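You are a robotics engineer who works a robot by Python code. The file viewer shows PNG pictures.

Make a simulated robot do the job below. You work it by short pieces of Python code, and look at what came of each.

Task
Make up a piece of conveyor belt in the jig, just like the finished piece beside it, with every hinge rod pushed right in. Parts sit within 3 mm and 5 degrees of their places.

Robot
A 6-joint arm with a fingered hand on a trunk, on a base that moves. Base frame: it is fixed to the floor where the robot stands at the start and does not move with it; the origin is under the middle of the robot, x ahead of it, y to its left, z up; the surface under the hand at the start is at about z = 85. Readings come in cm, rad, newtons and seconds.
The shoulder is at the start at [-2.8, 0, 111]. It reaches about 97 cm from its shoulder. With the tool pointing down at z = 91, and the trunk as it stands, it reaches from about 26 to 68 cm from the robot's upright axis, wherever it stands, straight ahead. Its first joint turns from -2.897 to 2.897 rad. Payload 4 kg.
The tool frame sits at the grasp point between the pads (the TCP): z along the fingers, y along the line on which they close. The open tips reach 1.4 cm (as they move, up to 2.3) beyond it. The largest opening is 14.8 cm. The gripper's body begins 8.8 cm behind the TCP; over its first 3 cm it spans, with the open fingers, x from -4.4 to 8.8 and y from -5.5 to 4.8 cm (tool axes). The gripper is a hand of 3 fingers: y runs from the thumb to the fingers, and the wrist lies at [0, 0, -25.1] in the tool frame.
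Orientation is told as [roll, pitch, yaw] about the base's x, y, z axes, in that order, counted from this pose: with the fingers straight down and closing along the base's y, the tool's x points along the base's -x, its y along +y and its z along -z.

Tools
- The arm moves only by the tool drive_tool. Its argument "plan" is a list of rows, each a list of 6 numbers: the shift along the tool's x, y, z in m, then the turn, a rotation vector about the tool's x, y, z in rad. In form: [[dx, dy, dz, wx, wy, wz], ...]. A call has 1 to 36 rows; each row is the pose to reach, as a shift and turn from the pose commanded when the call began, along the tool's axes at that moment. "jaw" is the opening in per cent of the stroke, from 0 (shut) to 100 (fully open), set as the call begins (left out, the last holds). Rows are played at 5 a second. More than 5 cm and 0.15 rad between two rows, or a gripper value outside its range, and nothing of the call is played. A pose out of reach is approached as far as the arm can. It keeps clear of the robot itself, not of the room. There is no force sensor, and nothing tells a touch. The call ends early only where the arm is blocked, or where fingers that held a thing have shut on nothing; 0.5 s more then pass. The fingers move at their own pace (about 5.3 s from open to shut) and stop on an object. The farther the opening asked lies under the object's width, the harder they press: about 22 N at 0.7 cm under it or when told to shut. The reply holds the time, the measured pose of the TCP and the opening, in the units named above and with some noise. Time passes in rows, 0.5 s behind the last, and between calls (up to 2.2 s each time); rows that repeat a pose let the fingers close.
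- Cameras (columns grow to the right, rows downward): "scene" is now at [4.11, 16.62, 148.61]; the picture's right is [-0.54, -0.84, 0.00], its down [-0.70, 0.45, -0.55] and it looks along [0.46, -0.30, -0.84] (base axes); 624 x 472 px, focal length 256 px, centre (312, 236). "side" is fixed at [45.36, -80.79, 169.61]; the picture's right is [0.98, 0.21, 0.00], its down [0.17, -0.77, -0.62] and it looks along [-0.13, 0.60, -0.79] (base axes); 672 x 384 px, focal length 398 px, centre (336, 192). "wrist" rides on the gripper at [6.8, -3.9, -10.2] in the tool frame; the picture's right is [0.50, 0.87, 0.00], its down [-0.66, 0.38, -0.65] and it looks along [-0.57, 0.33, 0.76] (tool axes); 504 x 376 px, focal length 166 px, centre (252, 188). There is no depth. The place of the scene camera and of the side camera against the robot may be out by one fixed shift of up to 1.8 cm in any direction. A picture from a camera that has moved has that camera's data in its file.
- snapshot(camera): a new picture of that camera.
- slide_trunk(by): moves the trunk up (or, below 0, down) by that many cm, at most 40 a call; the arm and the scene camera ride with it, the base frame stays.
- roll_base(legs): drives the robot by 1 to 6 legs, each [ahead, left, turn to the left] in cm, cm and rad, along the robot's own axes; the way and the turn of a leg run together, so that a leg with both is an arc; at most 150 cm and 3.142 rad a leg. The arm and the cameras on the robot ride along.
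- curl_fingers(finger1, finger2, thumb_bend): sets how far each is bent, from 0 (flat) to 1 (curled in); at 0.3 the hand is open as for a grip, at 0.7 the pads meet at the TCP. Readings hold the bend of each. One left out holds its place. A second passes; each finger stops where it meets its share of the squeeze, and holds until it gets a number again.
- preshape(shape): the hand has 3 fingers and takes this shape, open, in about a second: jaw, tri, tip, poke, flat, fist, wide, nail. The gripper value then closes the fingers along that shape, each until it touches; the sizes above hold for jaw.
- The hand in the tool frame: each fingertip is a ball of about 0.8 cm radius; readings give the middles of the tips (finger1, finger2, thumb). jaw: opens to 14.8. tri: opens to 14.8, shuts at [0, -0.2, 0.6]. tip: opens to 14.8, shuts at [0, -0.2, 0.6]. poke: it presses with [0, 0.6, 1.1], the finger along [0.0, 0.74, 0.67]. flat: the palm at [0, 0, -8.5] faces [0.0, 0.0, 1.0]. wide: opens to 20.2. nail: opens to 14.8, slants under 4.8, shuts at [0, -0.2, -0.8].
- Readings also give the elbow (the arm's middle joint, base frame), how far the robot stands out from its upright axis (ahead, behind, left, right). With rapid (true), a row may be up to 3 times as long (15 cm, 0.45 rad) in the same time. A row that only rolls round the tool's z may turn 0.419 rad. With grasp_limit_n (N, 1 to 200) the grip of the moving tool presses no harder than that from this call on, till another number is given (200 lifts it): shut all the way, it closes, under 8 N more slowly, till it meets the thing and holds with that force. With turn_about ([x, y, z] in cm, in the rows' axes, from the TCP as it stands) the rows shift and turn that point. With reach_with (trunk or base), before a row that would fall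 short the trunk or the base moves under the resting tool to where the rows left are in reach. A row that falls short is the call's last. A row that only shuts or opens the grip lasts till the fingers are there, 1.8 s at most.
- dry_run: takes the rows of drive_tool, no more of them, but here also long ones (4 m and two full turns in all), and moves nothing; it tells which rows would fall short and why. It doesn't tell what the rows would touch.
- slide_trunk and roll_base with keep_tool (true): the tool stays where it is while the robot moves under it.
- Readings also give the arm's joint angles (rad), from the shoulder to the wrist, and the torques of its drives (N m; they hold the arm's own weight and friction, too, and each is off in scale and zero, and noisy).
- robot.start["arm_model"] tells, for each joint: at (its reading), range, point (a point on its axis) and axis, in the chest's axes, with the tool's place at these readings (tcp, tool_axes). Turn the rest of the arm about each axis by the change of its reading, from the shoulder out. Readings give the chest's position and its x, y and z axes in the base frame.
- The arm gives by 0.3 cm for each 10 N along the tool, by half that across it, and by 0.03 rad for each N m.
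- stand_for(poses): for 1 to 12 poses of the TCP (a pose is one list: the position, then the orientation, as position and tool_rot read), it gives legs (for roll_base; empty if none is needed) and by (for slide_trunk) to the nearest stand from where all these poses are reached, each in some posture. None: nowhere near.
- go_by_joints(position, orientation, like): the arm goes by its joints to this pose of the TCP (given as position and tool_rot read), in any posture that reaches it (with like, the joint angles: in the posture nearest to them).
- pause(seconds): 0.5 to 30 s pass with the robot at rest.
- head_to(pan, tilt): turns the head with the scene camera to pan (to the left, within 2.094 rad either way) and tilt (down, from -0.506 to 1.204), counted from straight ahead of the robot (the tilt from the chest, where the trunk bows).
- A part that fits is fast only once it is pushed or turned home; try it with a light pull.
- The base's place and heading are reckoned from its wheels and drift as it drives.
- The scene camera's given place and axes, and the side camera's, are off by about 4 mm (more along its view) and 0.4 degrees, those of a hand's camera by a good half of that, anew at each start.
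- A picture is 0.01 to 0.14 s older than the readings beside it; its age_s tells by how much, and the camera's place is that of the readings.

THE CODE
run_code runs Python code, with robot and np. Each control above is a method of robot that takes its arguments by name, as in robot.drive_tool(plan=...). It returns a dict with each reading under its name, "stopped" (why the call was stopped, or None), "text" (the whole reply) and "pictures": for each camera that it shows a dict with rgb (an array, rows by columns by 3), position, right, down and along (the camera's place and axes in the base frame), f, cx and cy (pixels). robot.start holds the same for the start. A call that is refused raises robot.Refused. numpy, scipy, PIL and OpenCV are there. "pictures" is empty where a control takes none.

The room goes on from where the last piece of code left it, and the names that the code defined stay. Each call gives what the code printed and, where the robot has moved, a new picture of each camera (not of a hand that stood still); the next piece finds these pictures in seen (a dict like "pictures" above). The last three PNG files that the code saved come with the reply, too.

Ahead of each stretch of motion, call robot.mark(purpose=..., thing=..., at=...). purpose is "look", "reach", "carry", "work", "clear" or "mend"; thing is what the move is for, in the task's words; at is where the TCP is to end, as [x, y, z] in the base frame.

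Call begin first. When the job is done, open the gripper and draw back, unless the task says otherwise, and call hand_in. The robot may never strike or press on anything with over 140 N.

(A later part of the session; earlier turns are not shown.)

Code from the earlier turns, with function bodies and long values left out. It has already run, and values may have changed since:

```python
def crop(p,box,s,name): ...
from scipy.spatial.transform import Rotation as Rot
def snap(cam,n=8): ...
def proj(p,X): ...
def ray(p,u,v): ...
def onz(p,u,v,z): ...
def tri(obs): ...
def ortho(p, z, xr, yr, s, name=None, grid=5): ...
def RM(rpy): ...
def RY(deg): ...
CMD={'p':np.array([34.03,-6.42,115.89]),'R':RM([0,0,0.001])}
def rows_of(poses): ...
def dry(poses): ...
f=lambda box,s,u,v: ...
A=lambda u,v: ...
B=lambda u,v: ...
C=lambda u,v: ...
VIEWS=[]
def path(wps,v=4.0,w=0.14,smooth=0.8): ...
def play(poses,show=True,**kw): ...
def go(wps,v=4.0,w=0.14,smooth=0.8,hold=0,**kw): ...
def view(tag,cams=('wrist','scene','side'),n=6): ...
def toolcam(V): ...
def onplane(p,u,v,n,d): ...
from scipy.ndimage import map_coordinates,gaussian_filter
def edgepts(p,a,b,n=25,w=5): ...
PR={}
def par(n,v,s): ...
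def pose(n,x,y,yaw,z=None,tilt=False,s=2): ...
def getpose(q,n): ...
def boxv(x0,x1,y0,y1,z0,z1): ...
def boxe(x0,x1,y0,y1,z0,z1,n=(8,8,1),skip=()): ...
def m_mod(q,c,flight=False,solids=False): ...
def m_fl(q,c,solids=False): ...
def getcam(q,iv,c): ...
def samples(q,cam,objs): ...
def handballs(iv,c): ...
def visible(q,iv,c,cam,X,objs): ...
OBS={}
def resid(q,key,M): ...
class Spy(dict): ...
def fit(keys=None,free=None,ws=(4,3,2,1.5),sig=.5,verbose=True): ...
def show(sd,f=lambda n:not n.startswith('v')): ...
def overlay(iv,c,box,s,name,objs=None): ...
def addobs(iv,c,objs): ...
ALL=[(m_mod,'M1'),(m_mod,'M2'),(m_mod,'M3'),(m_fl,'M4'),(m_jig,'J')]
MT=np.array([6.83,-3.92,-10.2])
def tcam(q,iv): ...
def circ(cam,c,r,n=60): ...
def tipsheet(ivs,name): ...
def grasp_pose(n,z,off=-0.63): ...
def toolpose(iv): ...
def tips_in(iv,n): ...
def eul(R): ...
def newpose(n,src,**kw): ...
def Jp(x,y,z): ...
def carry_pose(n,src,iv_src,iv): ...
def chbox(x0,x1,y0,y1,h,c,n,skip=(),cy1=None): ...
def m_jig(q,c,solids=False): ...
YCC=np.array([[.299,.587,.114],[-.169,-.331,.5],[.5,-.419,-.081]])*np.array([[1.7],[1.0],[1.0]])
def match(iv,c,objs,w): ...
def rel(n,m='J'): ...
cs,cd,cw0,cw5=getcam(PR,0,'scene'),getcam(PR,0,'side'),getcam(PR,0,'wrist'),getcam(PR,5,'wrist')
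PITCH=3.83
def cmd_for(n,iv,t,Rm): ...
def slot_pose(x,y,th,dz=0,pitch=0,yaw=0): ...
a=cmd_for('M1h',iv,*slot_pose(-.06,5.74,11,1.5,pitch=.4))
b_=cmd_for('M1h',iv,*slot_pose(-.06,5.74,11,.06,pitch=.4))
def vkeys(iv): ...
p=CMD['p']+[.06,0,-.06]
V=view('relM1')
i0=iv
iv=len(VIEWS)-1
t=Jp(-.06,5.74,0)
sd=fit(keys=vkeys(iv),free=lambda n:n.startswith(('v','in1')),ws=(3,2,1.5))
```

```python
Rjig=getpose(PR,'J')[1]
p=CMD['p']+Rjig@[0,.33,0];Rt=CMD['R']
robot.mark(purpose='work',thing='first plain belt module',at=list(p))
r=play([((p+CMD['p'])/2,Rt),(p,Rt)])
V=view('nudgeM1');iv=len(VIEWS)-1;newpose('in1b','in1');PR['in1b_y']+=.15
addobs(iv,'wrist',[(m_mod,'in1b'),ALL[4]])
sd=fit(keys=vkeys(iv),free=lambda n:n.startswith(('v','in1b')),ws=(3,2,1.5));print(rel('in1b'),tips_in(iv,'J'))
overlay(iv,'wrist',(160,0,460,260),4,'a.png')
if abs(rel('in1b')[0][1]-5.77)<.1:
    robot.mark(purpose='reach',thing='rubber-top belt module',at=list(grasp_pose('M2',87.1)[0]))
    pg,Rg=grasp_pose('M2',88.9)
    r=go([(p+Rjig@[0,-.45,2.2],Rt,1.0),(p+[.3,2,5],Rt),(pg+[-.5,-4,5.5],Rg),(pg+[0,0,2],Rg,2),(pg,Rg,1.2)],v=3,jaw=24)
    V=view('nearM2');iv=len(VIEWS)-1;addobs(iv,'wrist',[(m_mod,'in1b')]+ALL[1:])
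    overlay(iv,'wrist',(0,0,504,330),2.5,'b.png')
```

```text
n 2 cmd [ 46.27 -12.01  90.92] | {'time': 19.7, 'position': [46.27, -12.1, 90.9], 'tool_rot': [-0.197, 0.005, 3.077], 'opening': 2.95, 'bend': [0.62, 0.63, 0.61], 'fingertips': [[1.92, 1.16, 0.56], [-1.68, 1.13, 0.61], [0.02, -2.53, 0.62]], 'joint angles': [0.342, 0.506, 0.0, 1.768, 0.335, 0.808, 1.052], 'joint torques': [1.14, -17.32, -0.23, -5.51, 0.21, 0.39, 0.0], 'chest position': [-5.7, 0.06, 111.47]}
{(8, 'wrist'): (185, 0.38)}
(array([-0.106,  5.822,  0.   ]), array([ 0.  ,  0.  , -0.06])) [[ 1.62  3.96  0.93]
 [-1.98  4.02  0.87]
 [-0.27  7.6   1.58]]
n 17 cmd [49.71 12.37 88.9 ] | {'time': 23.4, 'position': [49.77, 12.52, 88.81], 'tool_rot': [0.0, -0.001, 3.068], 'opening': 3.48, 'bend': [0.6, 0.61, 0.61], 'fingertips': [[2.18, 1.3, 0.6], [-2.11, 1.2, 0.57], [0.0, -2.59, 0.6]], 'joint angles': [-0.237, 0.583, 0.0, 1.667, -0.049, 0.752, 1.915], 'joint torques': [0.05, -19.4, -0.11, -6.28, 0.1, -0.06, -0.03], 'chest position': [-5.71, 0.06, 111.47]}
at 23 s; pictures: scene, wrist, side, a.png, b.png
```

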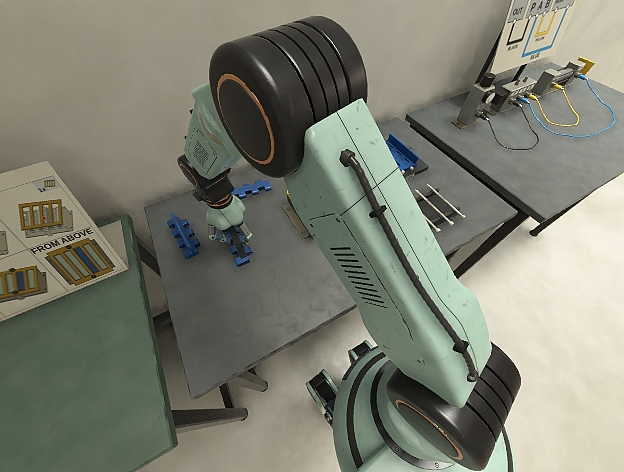

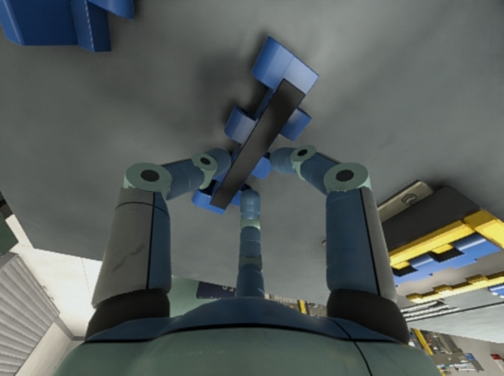

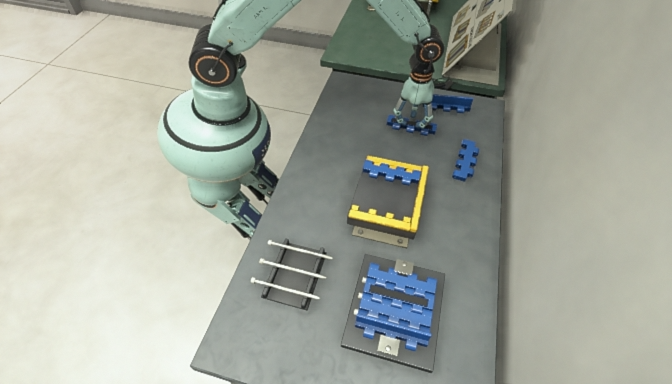

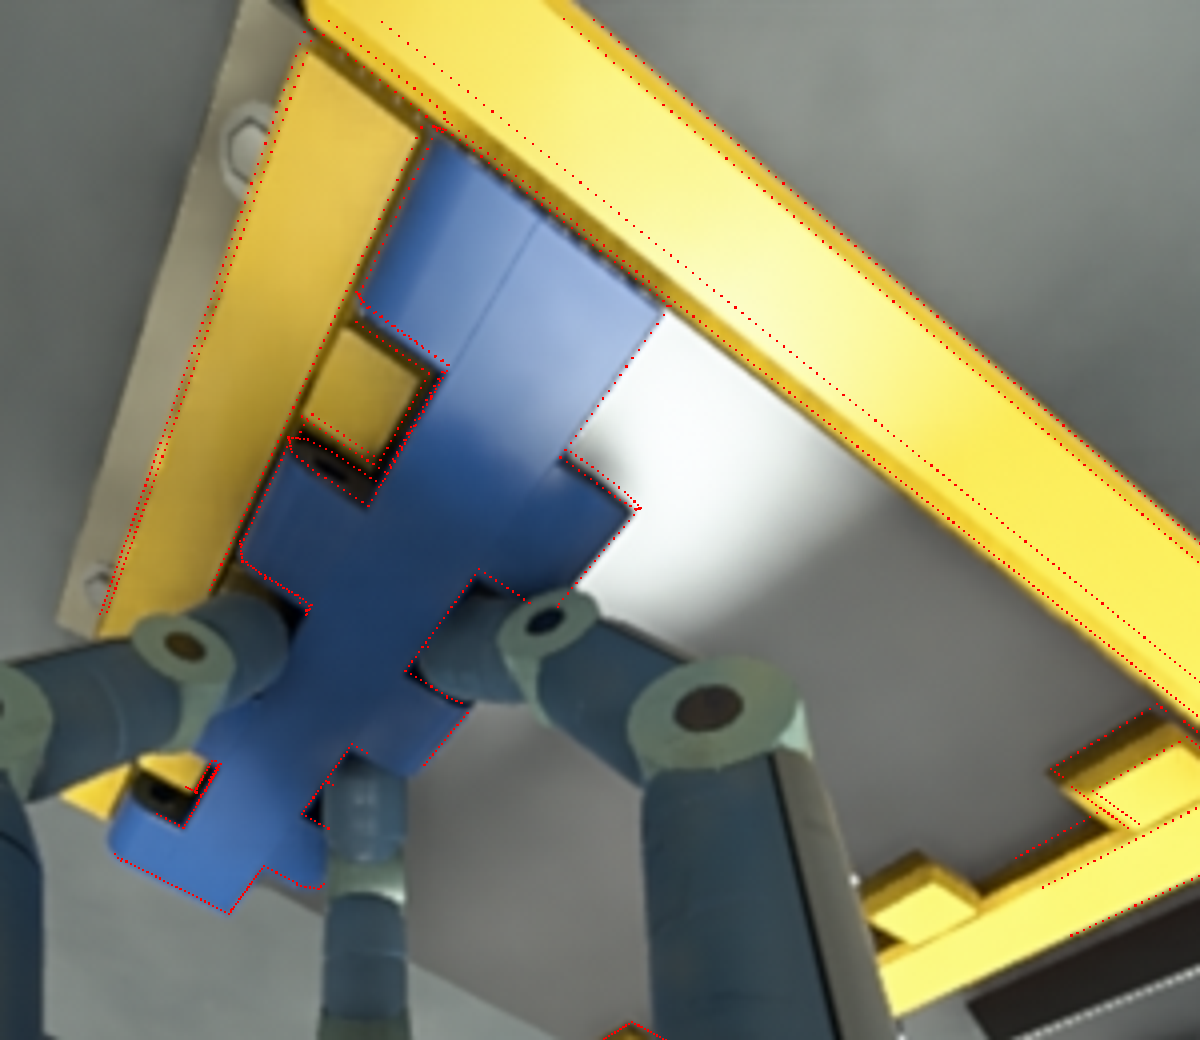

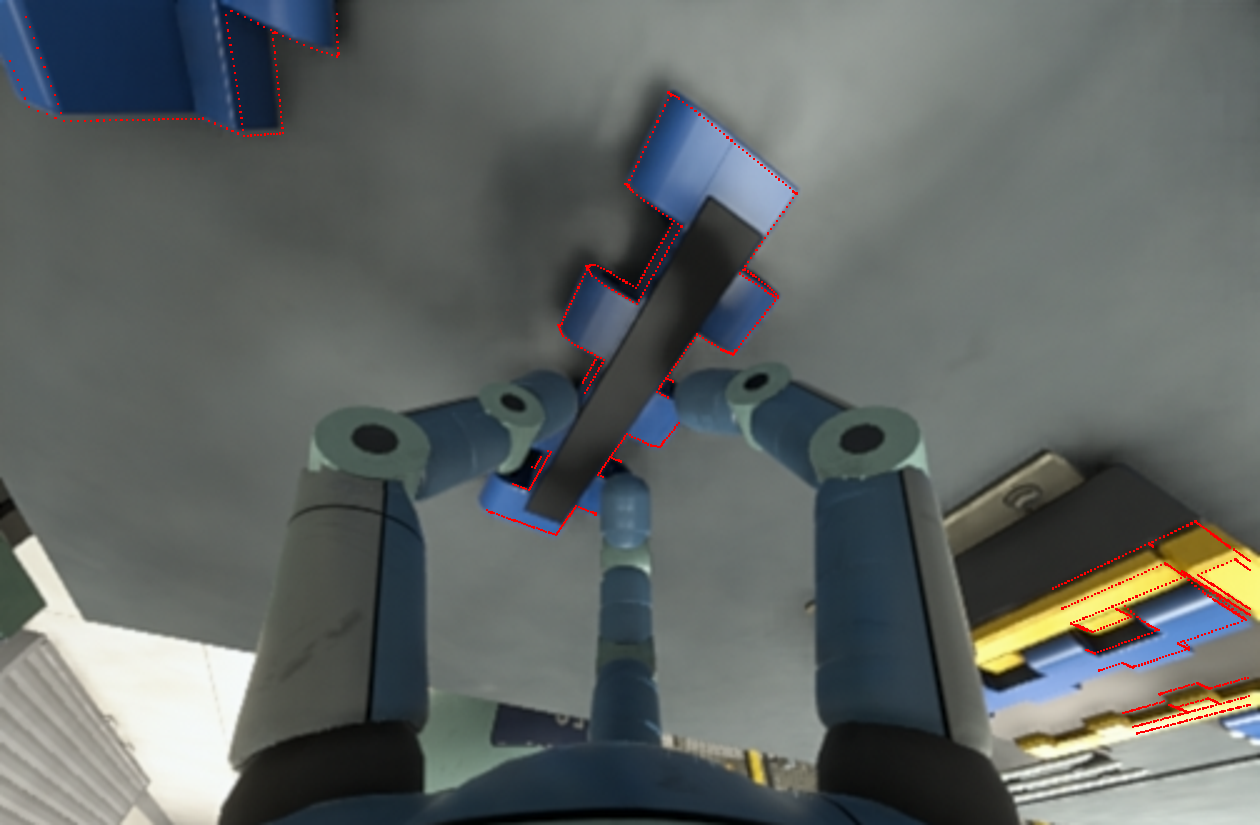

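```python
def setprior(iv):
    n=f'v{iv}wrist';r=VIEWS[iv]['r'];p=VIEWS[iv]['wrist']
    d=(np.array(r['position'])+RM(r['tool_rot'])@MT-p['position'])/2
    for k,a in zip('xyz',d):par(n+'_t'+k,a,.04);par(n+'_r'+k,0,.0012)
    return 2*d
print(np.array([setprior(i) for i in range(len(VIEWS))]).round(2))
def addobs(iv,c,objs):
    OBS[(iv,c)]=objs
    if c=='wrist' and f'v{iv}wrist_tx' not in PR:setprior(iv)
    if c=='scene' and f'v{iv}scene_tx' not in PR:
        for k in 'xyz':par(f'v{iv}{c}_t'+k,0,.04);par(f'v{iv}{c}_r'+k,0,.0012)
for k in [(6,'scene'),(7,'scene'),(6,'side')]:OBS.pop(k)
addobs(iv,'side',[(m_mod,'in1b')]+ALL[1:])
PR['jxb']=9.2;par('jc',.19,.004)
sd=fit(free=lambda n:n.startswith('v'),ws=(3,2),verbose=False);sd=fit(ws=(2,1.5,1.5));show(sd)
print(rel('in1b'),rel('in1'),rel('M1s'));print(toolpose(iv)[0],eul(toolpose(iv)[1]),tips_in(iv,'M2'))
overlay(8,'wrist',(160,0,460,260),4,'a.png');overlay(iv,'wrist',(0,0,504,330),3,'b.png')
```

```text
[[ 0.03 -0.02  0.09]
 [ 0.03 -0.04 -0.07]
 [-0.15 -0.13 -0.06]
 [ 0.08  0.01  0.03]
 [ 0.03  0.01  0.02]
 [ 0.07 -0.07  0.  ]
 [-0.01 -0.13 -0.07]
 [ 0.01 -0.05 -0.03]
 [ 0.28 -0.22 -0.08]
 [ 0.1  -0.03 -0.14]]
{(0, 'wrist'): (721, 0.2), (1, 'wrist'): (478, 0.2), (0, 'scene'): (820, 0.2), (0, 'side'): (771, 0.21), (2, 'wrist'): (221, 0.19), (2, 'scene'): (476, 0.11), (3, 'wrist'): (184, 0.28), (4, 'wrist'): (132, 0.22), (5, 'wrist'): (219, 0.2), (5, 'side'): (258, 0.24), (5, 'scene'): (706, 0.2), (6, 'wrist'): (204, 0.21), (7, 'wrist'): (218, 0.2), (7, 'side'): (263, 0.3), (8, 'wrist'): (218, 0.2), (9, 'wrist'): (187, 0.26), (9, 'side'): (662, 0.21)}
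P=3.918(0.014), T=1.461(0.010), K=2.177(0.003), W=2.049(0.006), b=1.044(0.004), fh=3.079(0.047), ft=0.233(0.031), zt=85.128(0.148), jxf=-7.851(0.024), jxb=9.173(0.015), jhy=10.477(0.017), jyi=8.470(0.015), jyt=6.909(0.012), jtw=1.792(0.011), jhr=0.755(0.009), jhb=1.326(0.021), jxs=7.627(0.013), jxr=-7.615(0.056), wrist_tx=0.116(0.029), wrist_rx=-0.001(0.001), wrist_ty=-0.042(0.095), wrist_ry=0.002(0.001), wrist_tz=0.120(0.124), wrist_rz=0.003(0.001), scene_tx=0.519(0.138), scene_rx=0.002(0.002), scene_ty=-1.096(0.179), scene_ry=-0.007(0.002), scene_tz=0.446(0.180), scene_rz=-0.004(0.002), side_tx=0.592(0.199), side_rx=0.001(0.002), side_ty=0.812(0.192), side_ry=0.004(0.002), side_tz=-1.211(0.272), side_rz=-0.002(0.002), M1_x=30.378(0.022), M1_y=2.790(0.025), M1_a=172.440(0.137), M2_x=49.849(0.032), M2_y=12.986(0.030), M2_a=-4.354(0.116), M3_x=66.899(0.051), M3_y=1.913(0.050), M3_a=80.452(0.203), M4_x=60.115(0.053), M4_y=25.204(0.054), M4_a=3.241(0.161), J_x=45.986(0.030), J_y=-16.952(0.031), J_a=-3.506(0.096), J_z=89.167(0.149), M1b_x=28.607(0.031), M1b_y=12.215(0.030), M1b_a=178.443(0.123), M1g_x=28.533(0.043), M1g_y=12.265(0.035), M1g_a=177.063(0.155), M1g_z=85.235(0.151), M1g_r=-1.039(0.553), M1g_p=0.397(0.187), M1h_x=46.236(0.026), M1h_y=-11.079(0.029), M1h_a=-3.843(0.145), M1h_z=92.227(0.150), M1h_r=-0.124(0.496), M1h_p=0.805(0.181), jc=0.190(0.003), jc2=0.167(0.003), jbc=0.204(0.009), M1s_x=46.185(0.026), M1s_y=-11.243(0.030), M1s_a=-3.709(0.138), M1s_z=89.624(0.151), M1s_r=11.004(0.521), M1s_p=0.509(0.190), in1_x=46.264(0.026), in1_y=-11.403(0.029), in1_a=-3.486(0.134), in1b_x=46.257(0.025), in1b_y=-11.166(0.028), in1b_a=-3.492(0.136)
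(array([-0.083,  5.792,  0.   ]), array([0.  , 0.  , 0.01])) (array([-0.061,  5.556,  0.   ]), array([0.  , 0.  , 0.02])) (array([-0.15 ,  5.71 ,  0.456]), array([11.  ,  0.51, -0.2 ]))
[49.72587065 12.53501611 88.83091238] [-2.0000e-02 -1.0000e-02  1.7571e+02] [[ 2.09 -1.76  3.1 ]
 [-2.2  -1.66  3.13]
 [-0.09  2.13  3.1 ]]
at 23 s; pictures: a.png, b.png
```

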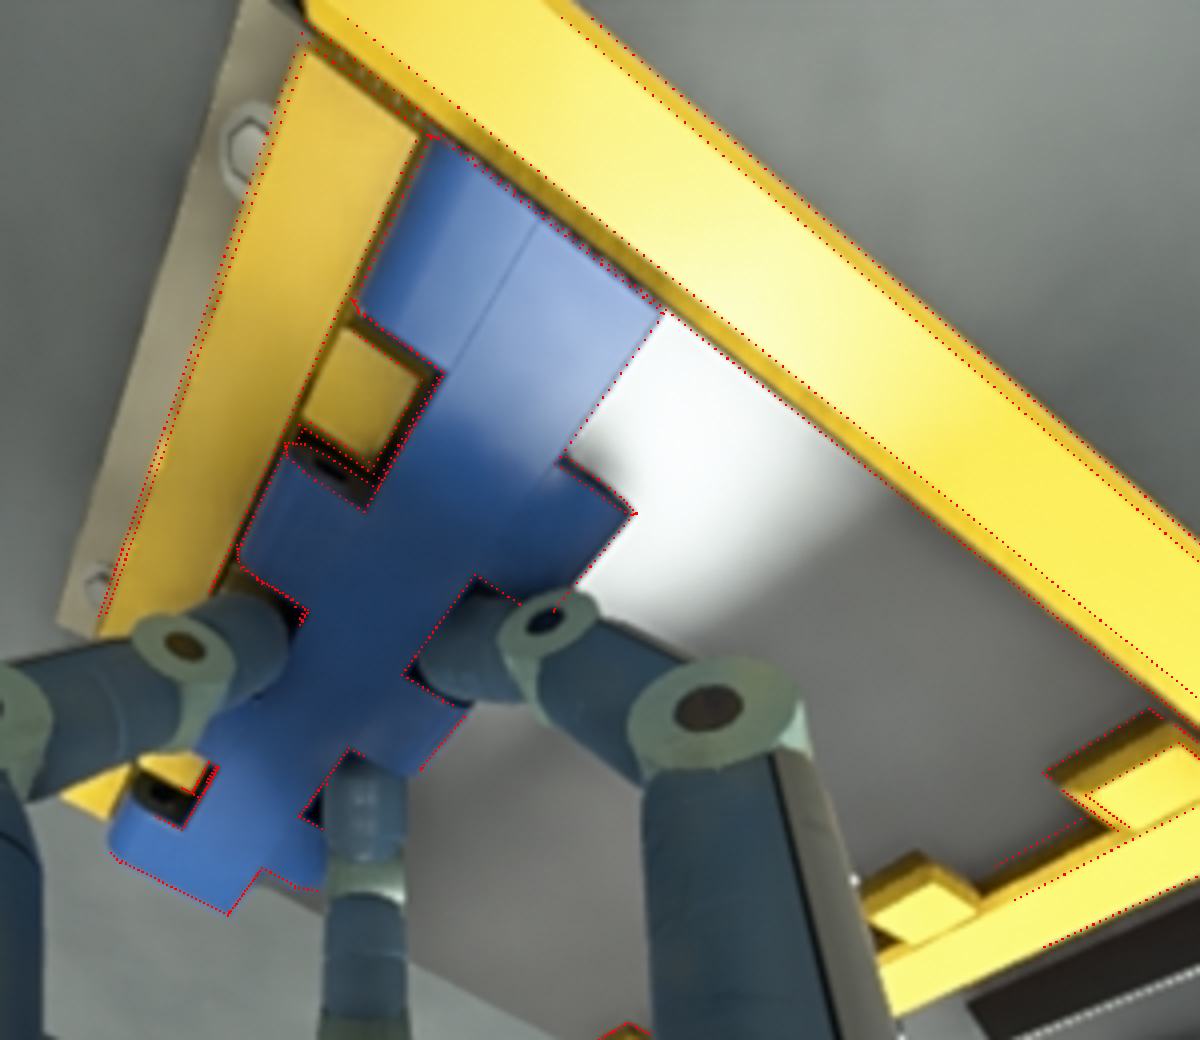

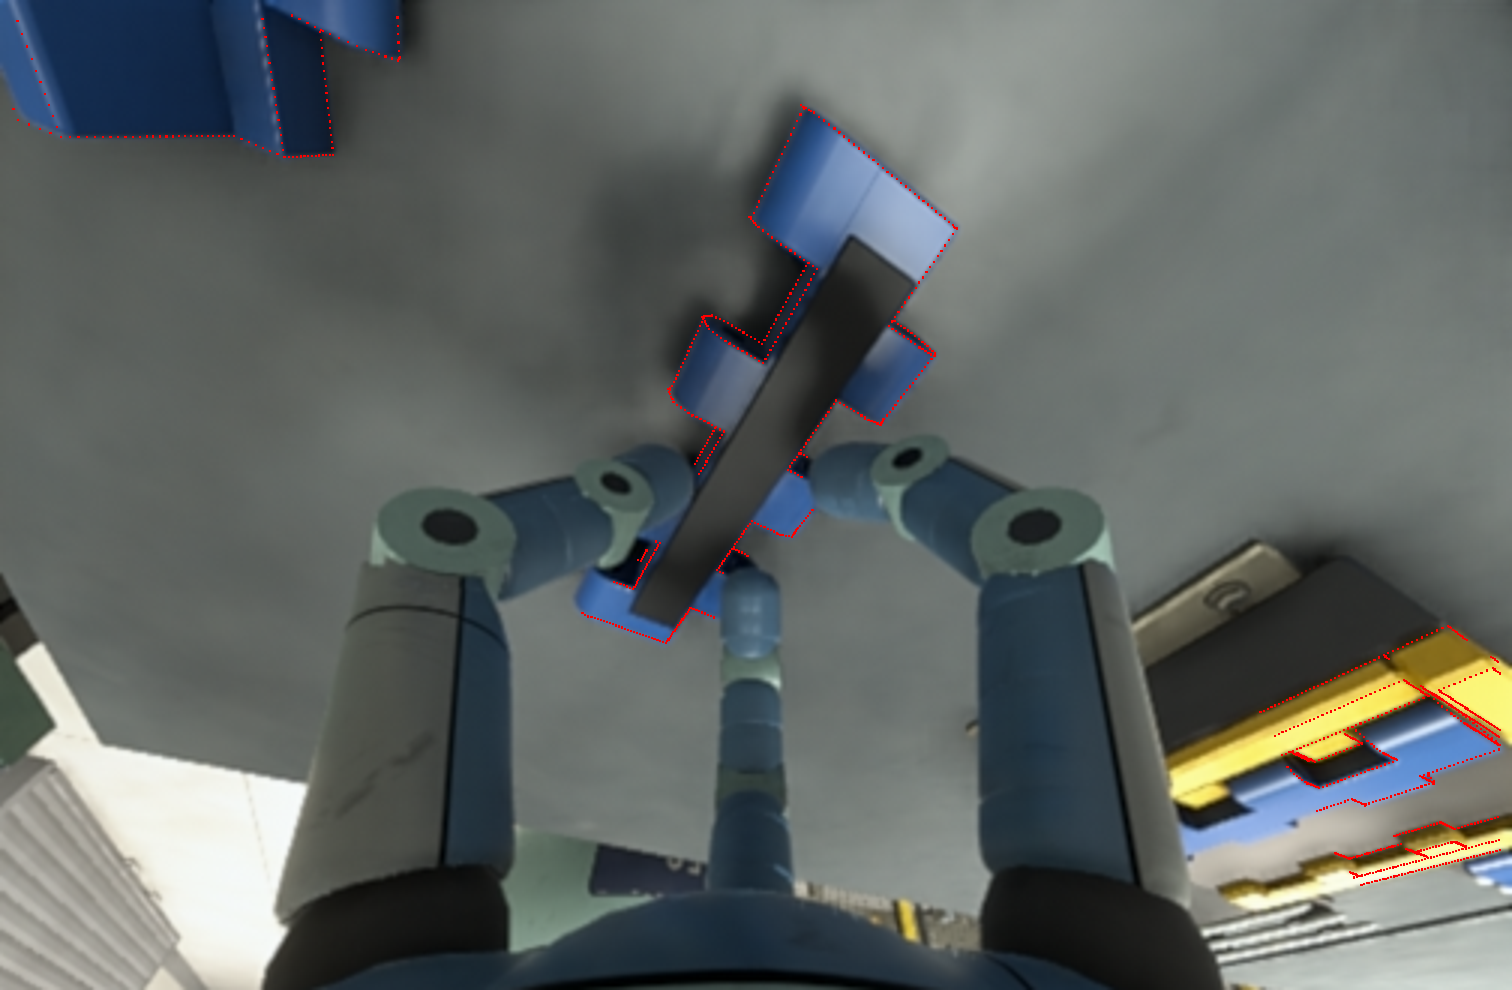

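```python
pg,Rg=grasp_pose('M2',87.03,off=-.70)
robot.mark(purpose='reach',thing='rubber-top belt module',at=list(pg))
r=go([(pg+[0,0,1.3],Rg),(pg,Rg)],v=0.7,smooth=.6)
r=play([(pg,Rg)]*2,jaw=0,grasp_limit_n=12)
V=view('gripM2');iv=len(VIEWS)-1
newpose('M2g','M2',z=PR['zt'],tilt=True);addobs(iv,'wrist',[(m_mod,'M2g')]+ALL[2:])
sd=fit(keys=[(iv,'wrist')],free=lambda n:n.startswith(('v','M2g')),ws=(3,2,1.5));show(sd)
tp=tips_in(iv,'M2g');print(tp)
overlay(iv,'wrist',(120,0,400,260),4,'a.png')
if 2.3<r['opening']<3.1 and abs(PR['M2g_r'])<4 and tp[:,2].max()<1.45:
    Rj=RY(PR['J_a']-180);Rt=Rot.from_rotvec(Rjig[:,0]*np.radians(16)).as_matrix()@Rj
    pe=cmd_for('M2g',iv,*slot_pose(-.06,1.97,16,1.7))[0]
    robot.mark(purpose='carry',thing='rubber-top belt module',at=list(pe-[0,0,1.7]))
    r=go([(pg+[0,0,2.5],Rg,1.2),(pg+[-.5,-5,8.5],Rg,2.5),(pe+[0,1.5,3.5],Rt),(pe+[0,0,1.5],Rt,1.5),(pe,Rt,1.0)],v=3)
    V=view('overJ2');i0=iv;iv=len(VIEWS)-1
    carry_pose('M2h','M2g',i0,iv);addobs(iv,'wrist',[(m_mod,'M2h'),(m_mod,'in1b'),ALL[4]]);addobs(iv,'side',OBS[(iv,'wrist')])
    sd=fit(keys=vkeys(iv),free=lambda n:n.startswith(('v','M2h')),ws=(4,3,2,1.5));print(rel('M2h'),tips_in(iv,'M2h'),tips_in(iv,'J'))
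    overlay(iv,'wrist',(130,0,430,260),5,'b.png')
```

```text
n 5 cmd [49.8  12.29 87.03] | {'time': 24.7, 'position': [49.69, 12.29, 87.05], 'tool_rot': [0.0, -0.001, 3.068], 'opening': 3.48, 'bend': [0.6, 0.61, 0.61], 'fingertips': [[2.18, 1.3, 0.6], [-2.11, 1.2, 0.57], [0.0, -2.59, 0.6]], 'joint angles': [-0.234, 0.614, 0.0, 1.669, -0.051, 0.717, 1.913], 'joint torques': [-0.3, -18.55, -0.28, -6.1, 0.11, -0.04, 0.01], 'chest position': [-5.7, 0.06, 111.47]}
n 2 cmd [49.8  12.29 87.03] | {'time': 26.3, 'position': [49.68, 12.3, 87.0], 'tool_rot': [-0.002, -0.001, 3.068], 'opening': 2.75, 'bend': [0.64, 0.64, 0.62], 'fingertips': [[1.61, 1.0, 0.47], [-1.72, 1.01, 0.53], [0.02, -2.23, 0.55]], 'joint angles': [-0.234, 0.614, 0.0, 1.669, -0.049, 0.717, 1.913], 'joint torques': [-0.19, -19.41, -0.03, -6.23, 0.04, 0.0, 0.01], 'chest position': [-5.7, 0.06, 111.47]}
{(10, 'wrist'): (102, 0.27)}
M2g_x=49.801(0.013), M2g_y=12.975(0.021), M2g_a=-4.325(0.125), M2g_z=85.227(0.026), M2g_r=-1.449(0.711), M2g_p=-0.105(0.207)
[[ 1.62 -1.61  1.27]
 [-1.71 -1.62  1.21]
 [ 0.03  1.62  1.28]]
n 19 cmd [ 46.02 -16.25  92.94] | {'time': 30.7, 'position': [45.93, -16.32, 92.81], 'tool_rot': [-0.28, 0.003, 3.076], 'opening': 2.67, 'bend': [0.65, 0.64, 0.62], 'fingertips': [[1.64, 0.85, 0.58], [-1.78, 0.97, 0.54], [0.01, -2.33, 0.56]], 'joint angles': [0.459, 0.531, 0.0, 1.676, 0.4, 0.953, 0.918], 'joint torques': [1.65, -18.49, -0.03, -6.39, 0.38, 0.33, -0.01], 'chest position': [-5.7, 0.07, 111.47]}
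{(11, 'wrist'): (280, 0.24), (11, 'side'): (251, 0.3)}
(array([-0.131,  1.936,  2.126]), array([15.35, -0.23, -0.13])) [[ 1.68 -1.54  1.28]
 [-1.74 -1.65  1.32]
 [ 0.05  1.64  1.34]] [[ 1.54  0.11  2.95]
 [-1.88 -0.01  2.96]
 [-0.08  3.16  3.85]]
at 31 s; pictures: scene, wrist, side, a.png, b.png
```

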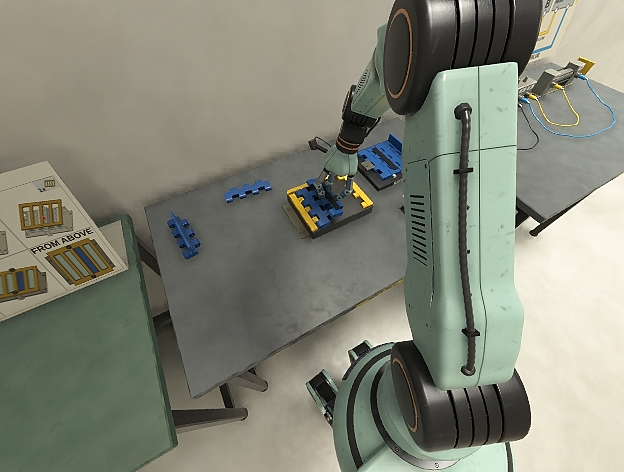

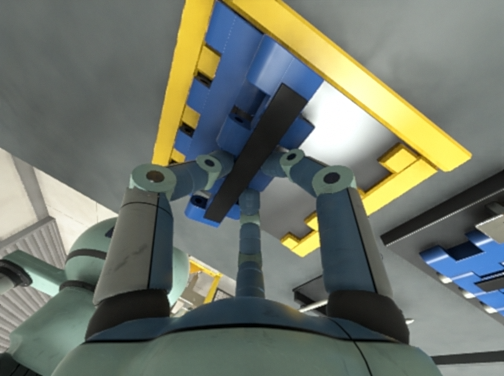

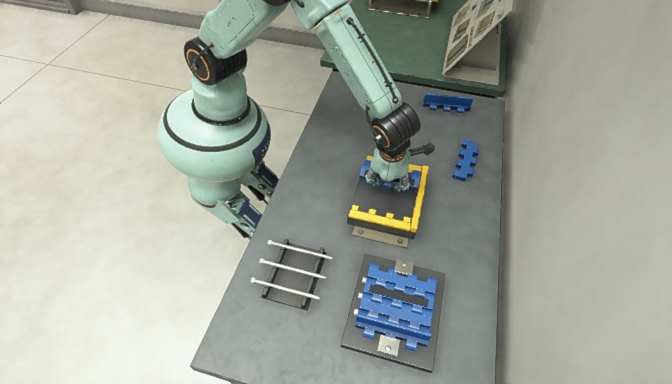

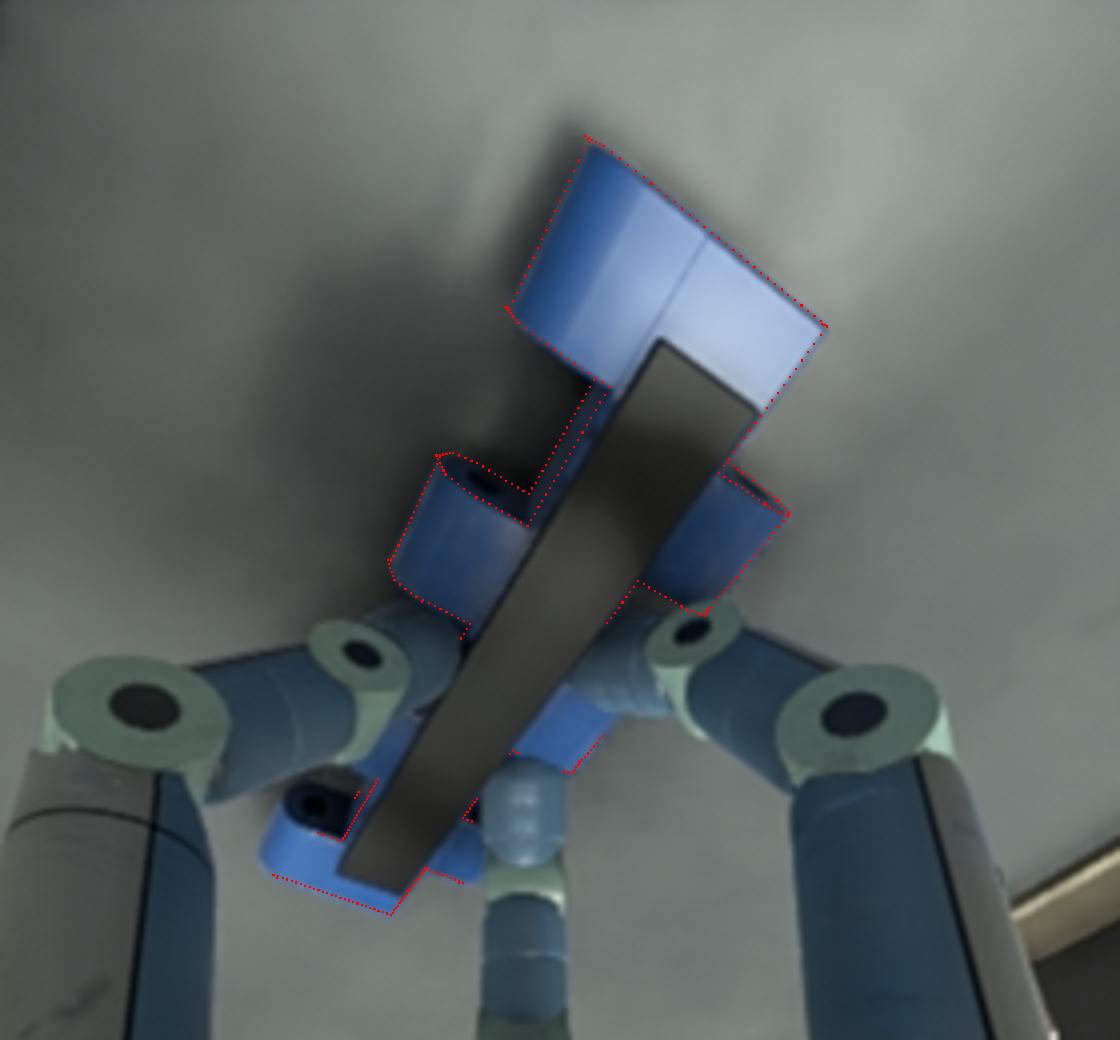

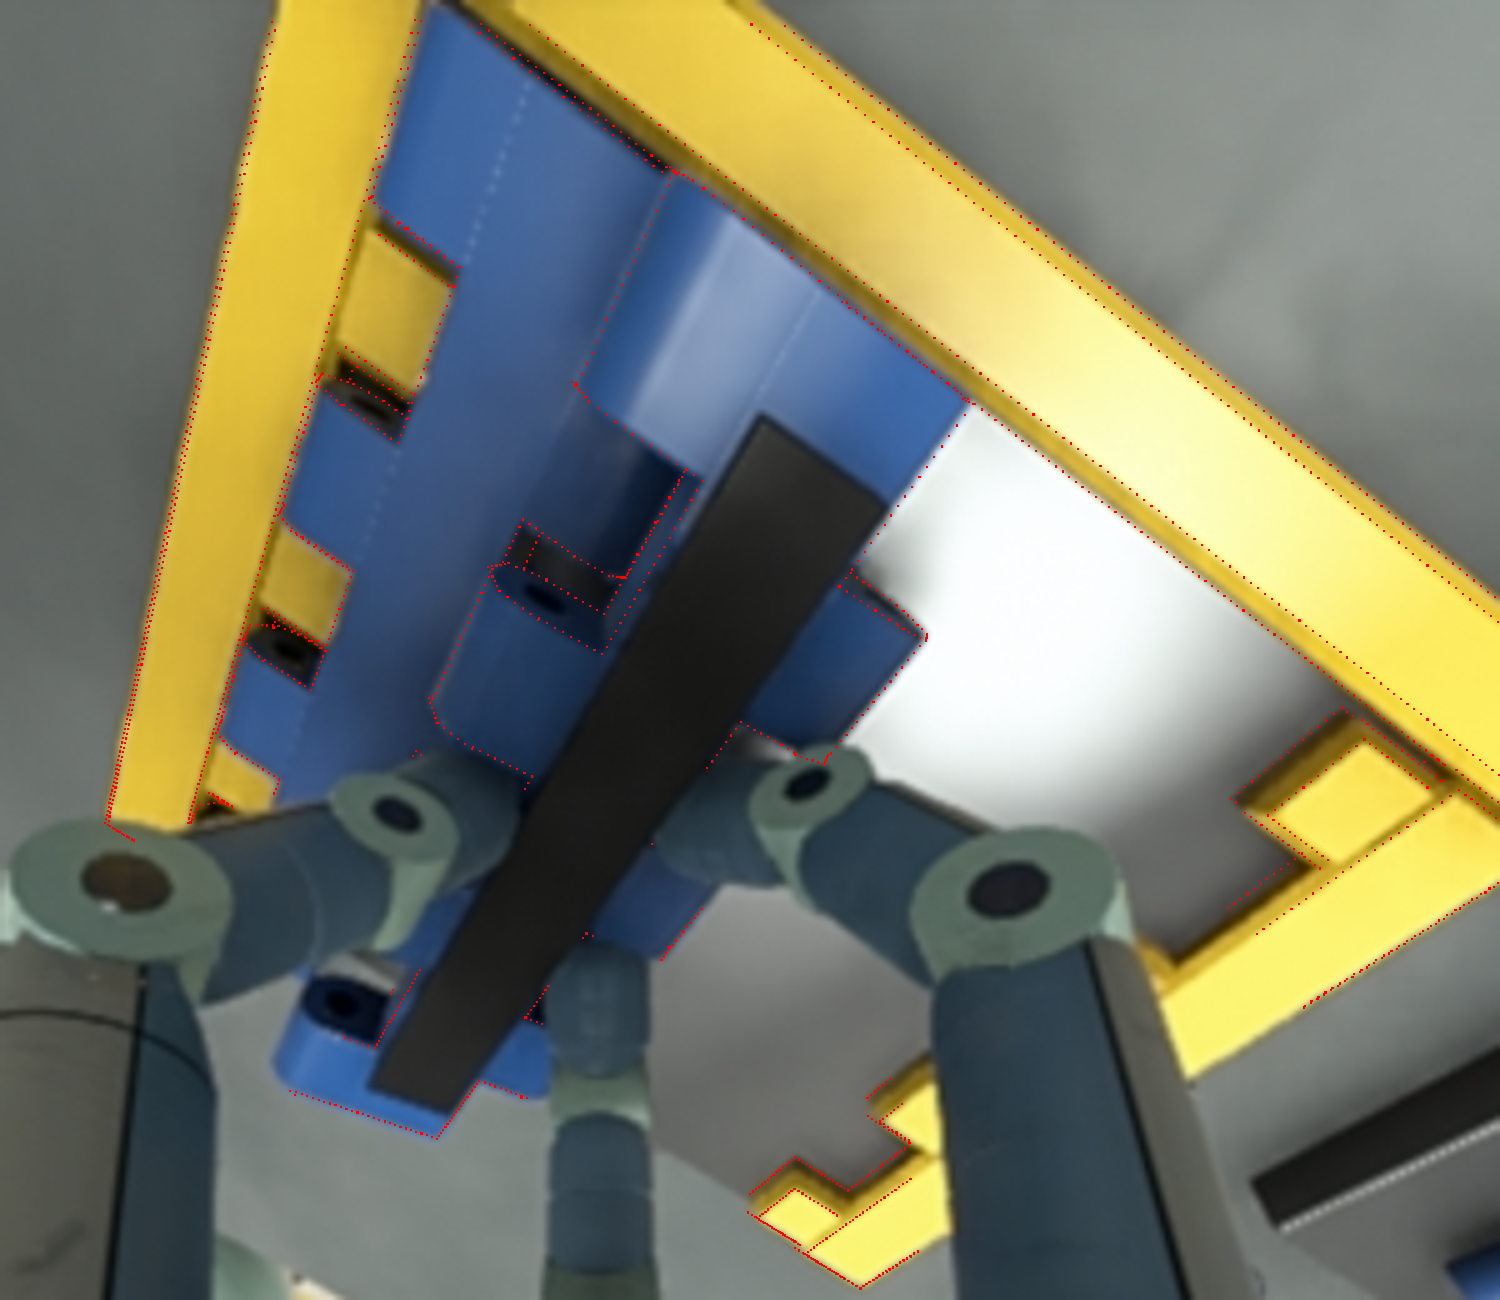

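```python
b_=cmd_for('M2h',iv,*slot_pose(-.07,2.07,15.6,.04,pitch=-.1))
robot.mark(purpose='carry',thing='rubber-top belt module',at=list(b_[0]))
r=go([(b_[0]+[0,0,1.0],b_[1],.6),(*b_,.5)],smooth=.6)
V=view('setM2');i0=iv;iv=len(VIEWS)-1
carry_pose('M2s','M2h',i0,iv);addobs(iv,'wrist',[(m_mod,'M2s'),(m_mod,'in1b'),ALL[4]])
sd=fit(keys=vkeys(iv),free=lambda n:n.startswith(('v','M2s')),ws=(3,2,1.5));print(rel('M2s'),tips_in(iv,'J'))
overlay(iv,'wrist',(130,0,430,260),4,'a.png')
if rel('M2s')[0][2]<.75 and abs(rel('M2s')[0][0]+.08)<.11:
    robot.mark(purpose='clear',thing='rubber-top belt module',at=list(CMD['p']))
    r=play([(CMD['p'],CMD['R'])],jaw=22)
    V=view('relM2');iv=len(VIEWS)-1
    t=Jp(-.06,1.87,0);pose('in2',t[0],t[1],PR['J_a'])
    addobs(iv,'wrist',[(m_mod,'in2'),(m_mod,'in1b'),ALL[4]])
    sd=fit(keys=vkeys(iv),free=lambda n:n.startswith(('v','in2')),ws=(4,3,2,1.5));print(rel('in2'),tips_in(iv,'J'))
    overlay(iv,'wrist',(130,0,430,260),4,'b.png')
```

```text
n 5 cmd [ 46.09 -16.2   91.39] | {'time': 32.1, 'position': [46.01, -16.18, 91.21], 'tool_rot': [-0.284, -0.004, 3.077], 'opening': 2.68, 'bend': [0.65, 0.65, 0.62], 'fingertips': [[1.64, 0.85, 0.58], [-1.78, 0.97, 0.54], [0.01, -2.33, 0.56]], 'joint angles': [0.456, 0.562, 0.0, 1.672, 0.407, 0.934, 0.911], 'joint torques': [1.69, -18.65, 0.01, -6.25, 0.39, 0.23, -0.04], 'chest position': [-5.7, 0.06, 111.47]}
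{(12, 'wrist'): (282, 0.21)}
(array([-0.053,  2.034,  0.622]), array([14.53,  0.06,  0.26])) [[ 1.61  0.21  1.39]
 [-1.81  0.09  1.42]
 [-0.    3.26  2.31]]
n 1 cmd [ 46.09 -16.2   91.39] | {'time': 33.2, 'position': [46.01, -16.17, 91.24], 'tool_rot': [-0.284, -0.004, 3.077], 'opening': 3.12, 'bend': [0.62, 0.63, 0.61], 'fingertips': [[2.0, 0.96, 0.66], [-1.87, 1.07, 0.45], [0.04, -2.53, 0.69]], 'joint angles': [0.456, 0.562, 0.0, 1.672, 0.407, 0.935, 0.911], 'joint torques': [1.67, -18.5, -0.23, -6.22, 0.28, 0.26, 0.0], 'chest position': [-5.7, 0.06, 111.47]}
{(13, 'wrist'): (293, 0.21)}
(array([-0.068,  1.863,  0.   ]), array([ 0.  ,  0.  , -0.09])) [[ 1.96  0.12  1.28]
 [-1.91 -0.03  1.48]
 [ 0.02  3.49  2.24]]
at 33 s; pictures: scene, wrist, side, a.png, b.png
```

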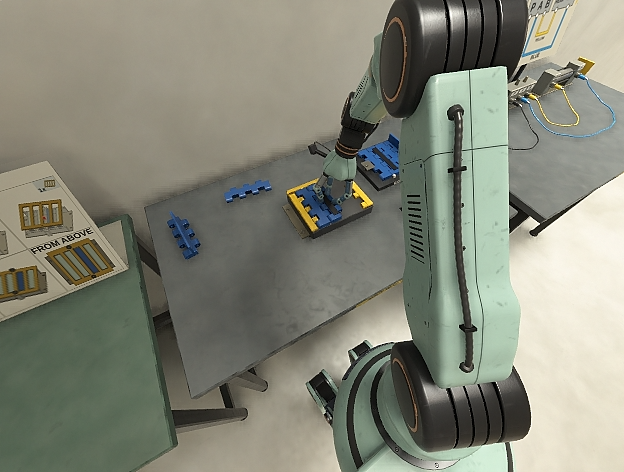

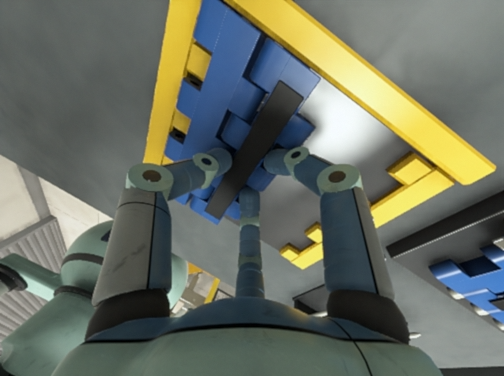

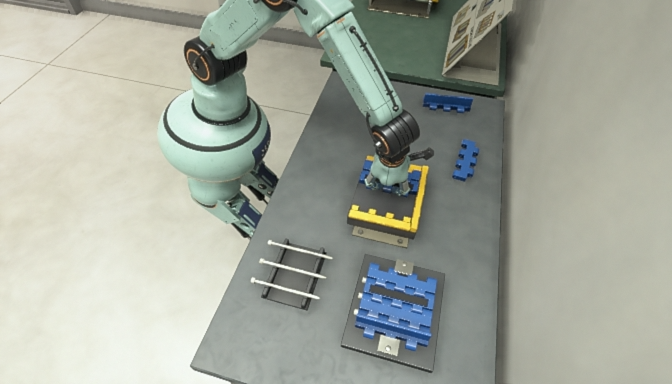

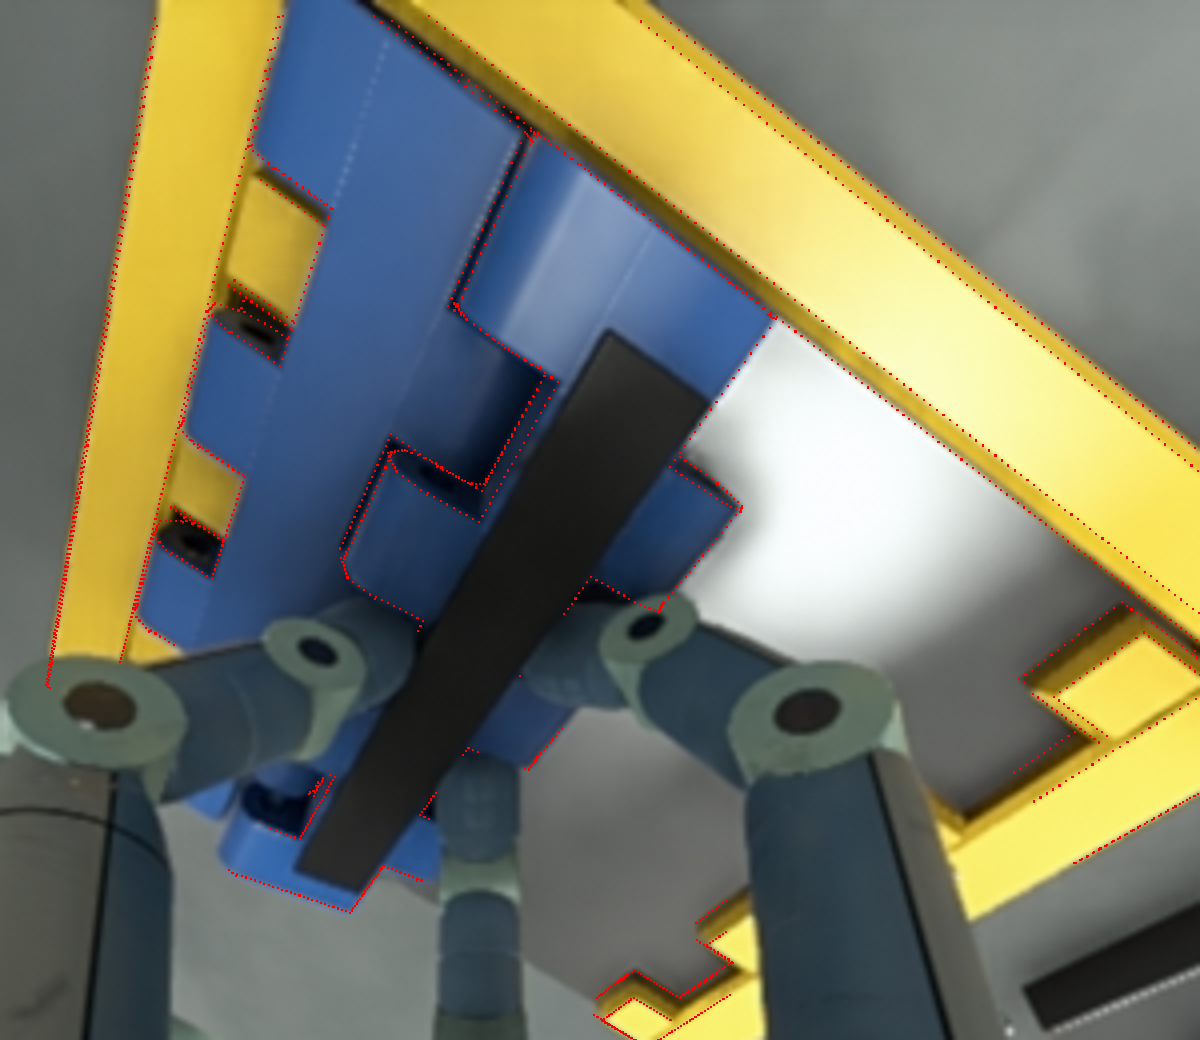

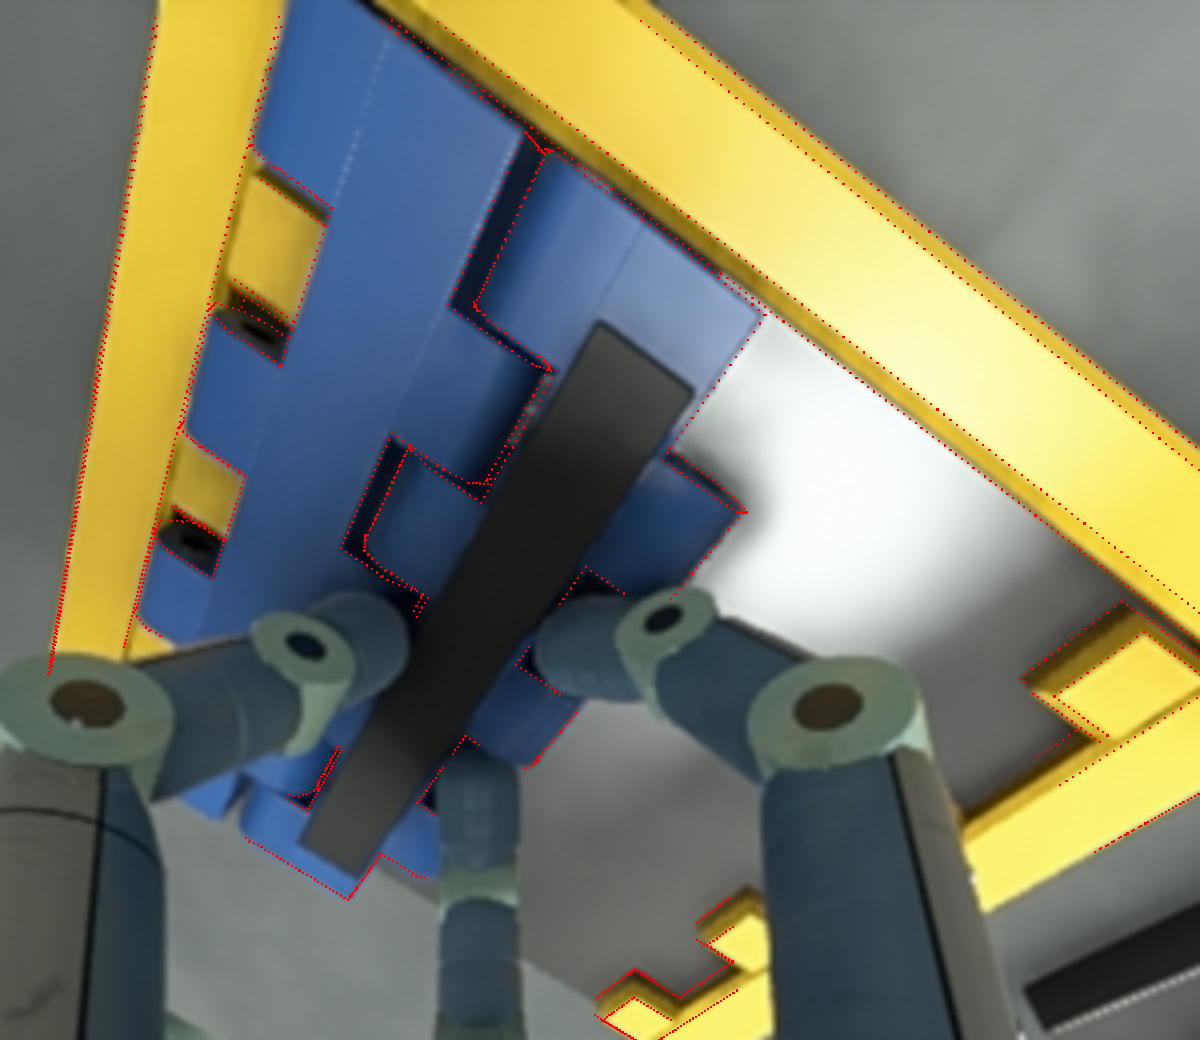

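```python
p=CMD['p']+Rjig@[0,.15,0];Rt=CMD['R']
robot.mark(purpose='work',thing='rubber-top belt module',at=list(p))
r=play([(p,Rt)])
V=view('nudgeM2');iv=len(VIEWS)-1;newpose('in2b','in2');PR['in2b_y']+=.08
addobs(iv,'wrist',[(m_mod,'in2b'),(m_mod,'in1b'),ALL[4]])
sd=fit(keys=vkeys(iv),free=lambda n:n.startswith(('v','in2b')),ws=(3,2,1.5));print(rel('in2b'),tips_in(iv,'J'))
robot.mark(purpose='reach',thing='second plain belt module',at=list(grasp_pose('M3',87.03)[0]))
pg,Rg=grasp_pose('M3',88.9)
r=go([(p+Rjig@[0,-.5,2.0],Rt,1.0),(p+[1.5,.5,4.5],Rt),(pg+[-1.5,-1.5,4.5],Rg),(pg+[0,0,2],Rg,2),(pg,Rg,1.2)],v=3,jaw=24)
V=view('nearM3');iv=len(VIEWS)-1;addobs(iv,'wrist',[(m_mod,'in1b'),(m_mod,'in2b')]+ALL[2:]);addobs(iv,'side',OBS[(iv,'wrist')])
newpose('M3b','M3');OBS[(iv,'wrist')][2]=(m_mod,'M3b')
sd=fit(keys=vkeys(iv),free=lambda n:n.startswith(('v','M3b')),ws=(4,3,2,1.5));show(sd);print(toolpose(iv)[0],eul(toolpose(iv)[1]),tips_in(iv,'M3b'))
overlay(iv,'wrist',(0,0,504,330),2.5,'a.png');overlay(iv,'side',(335,125,495,245),8,'b.png')
```

```text
n 1 cmd [ 46.1  -16.05  91.39] | {'time': 33.8, 'position': [46.04, -15.95, 91.41], 'tool_rot': [-0.284, -0.004, 3.077], 'opening': 3.21, 'bend': [0.61, 0.61, 0.61], 'fingertips': [[2.08, 1.16, 0.59], [-2.13, 1.21, 0.62], [0.04, -2.53, 0.69]], 'joint angles': [0.452, 0.56, 0.0, 1.676, 0.408, 0.932, 0.913], 'joint torques': [1.37, -18.76, -0.33, -6.04, 0.31, 0.23, 0.0], 'chest position': [-5.71, 0.06, 111.47]}
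{(14, 'wrist'): (307, 0.21)}
(array([-0.062,  1.875,  0.   ]), array([ 0. ,  0. , -0.2])) [[ 2.02  0.09  1.3 ]
 [-2.19  0.07  1.28]
 [ 0.    3.67  2.24]]
n 20 cmd [67.52  1.81 88.9 ] | {'time': 38.2, 'position': [67.48, 1.83, 88.81], 'tool_rot': [0.001, 0.0, -1.744], 'opening': 3.47, 'bend': [0.6, 0.61, 0.61], 'fingertips': [[2.35, 1.27, 0.53], [-2.21, 1.26, 0.56], [-0.04, -2.54, 0.64]], 'joint angles': [-0.026, 1.054, 0.0, 0.684, -0.005, 1.255, 0.201], 'joint torques': [0.15, -24.59, -0.07, -7.44, 0.08, 0.02, 0.07], 'chest position': [-5.71, 0.06, 111.47]}
{(15, 'wrist'): (164, 0.25), (15, 'side'): (623, 0.29)}
M3b_x=66.877(0.021), M3b_y=1.839(0.029), M3b_a=80.492(0.113)
[67.44085116  1.80114234 88.8655981 ] [ 3.000e-02 -1.100e-01 -9.992e+01] [[ 2.4  -1.85  3.2 ]
 [-2.16 -1.81  3.18]
 [ 0.03  1.98  3.1 ]]
at 38 s; pictures: scene, wrist, side, a.png, b.png
```

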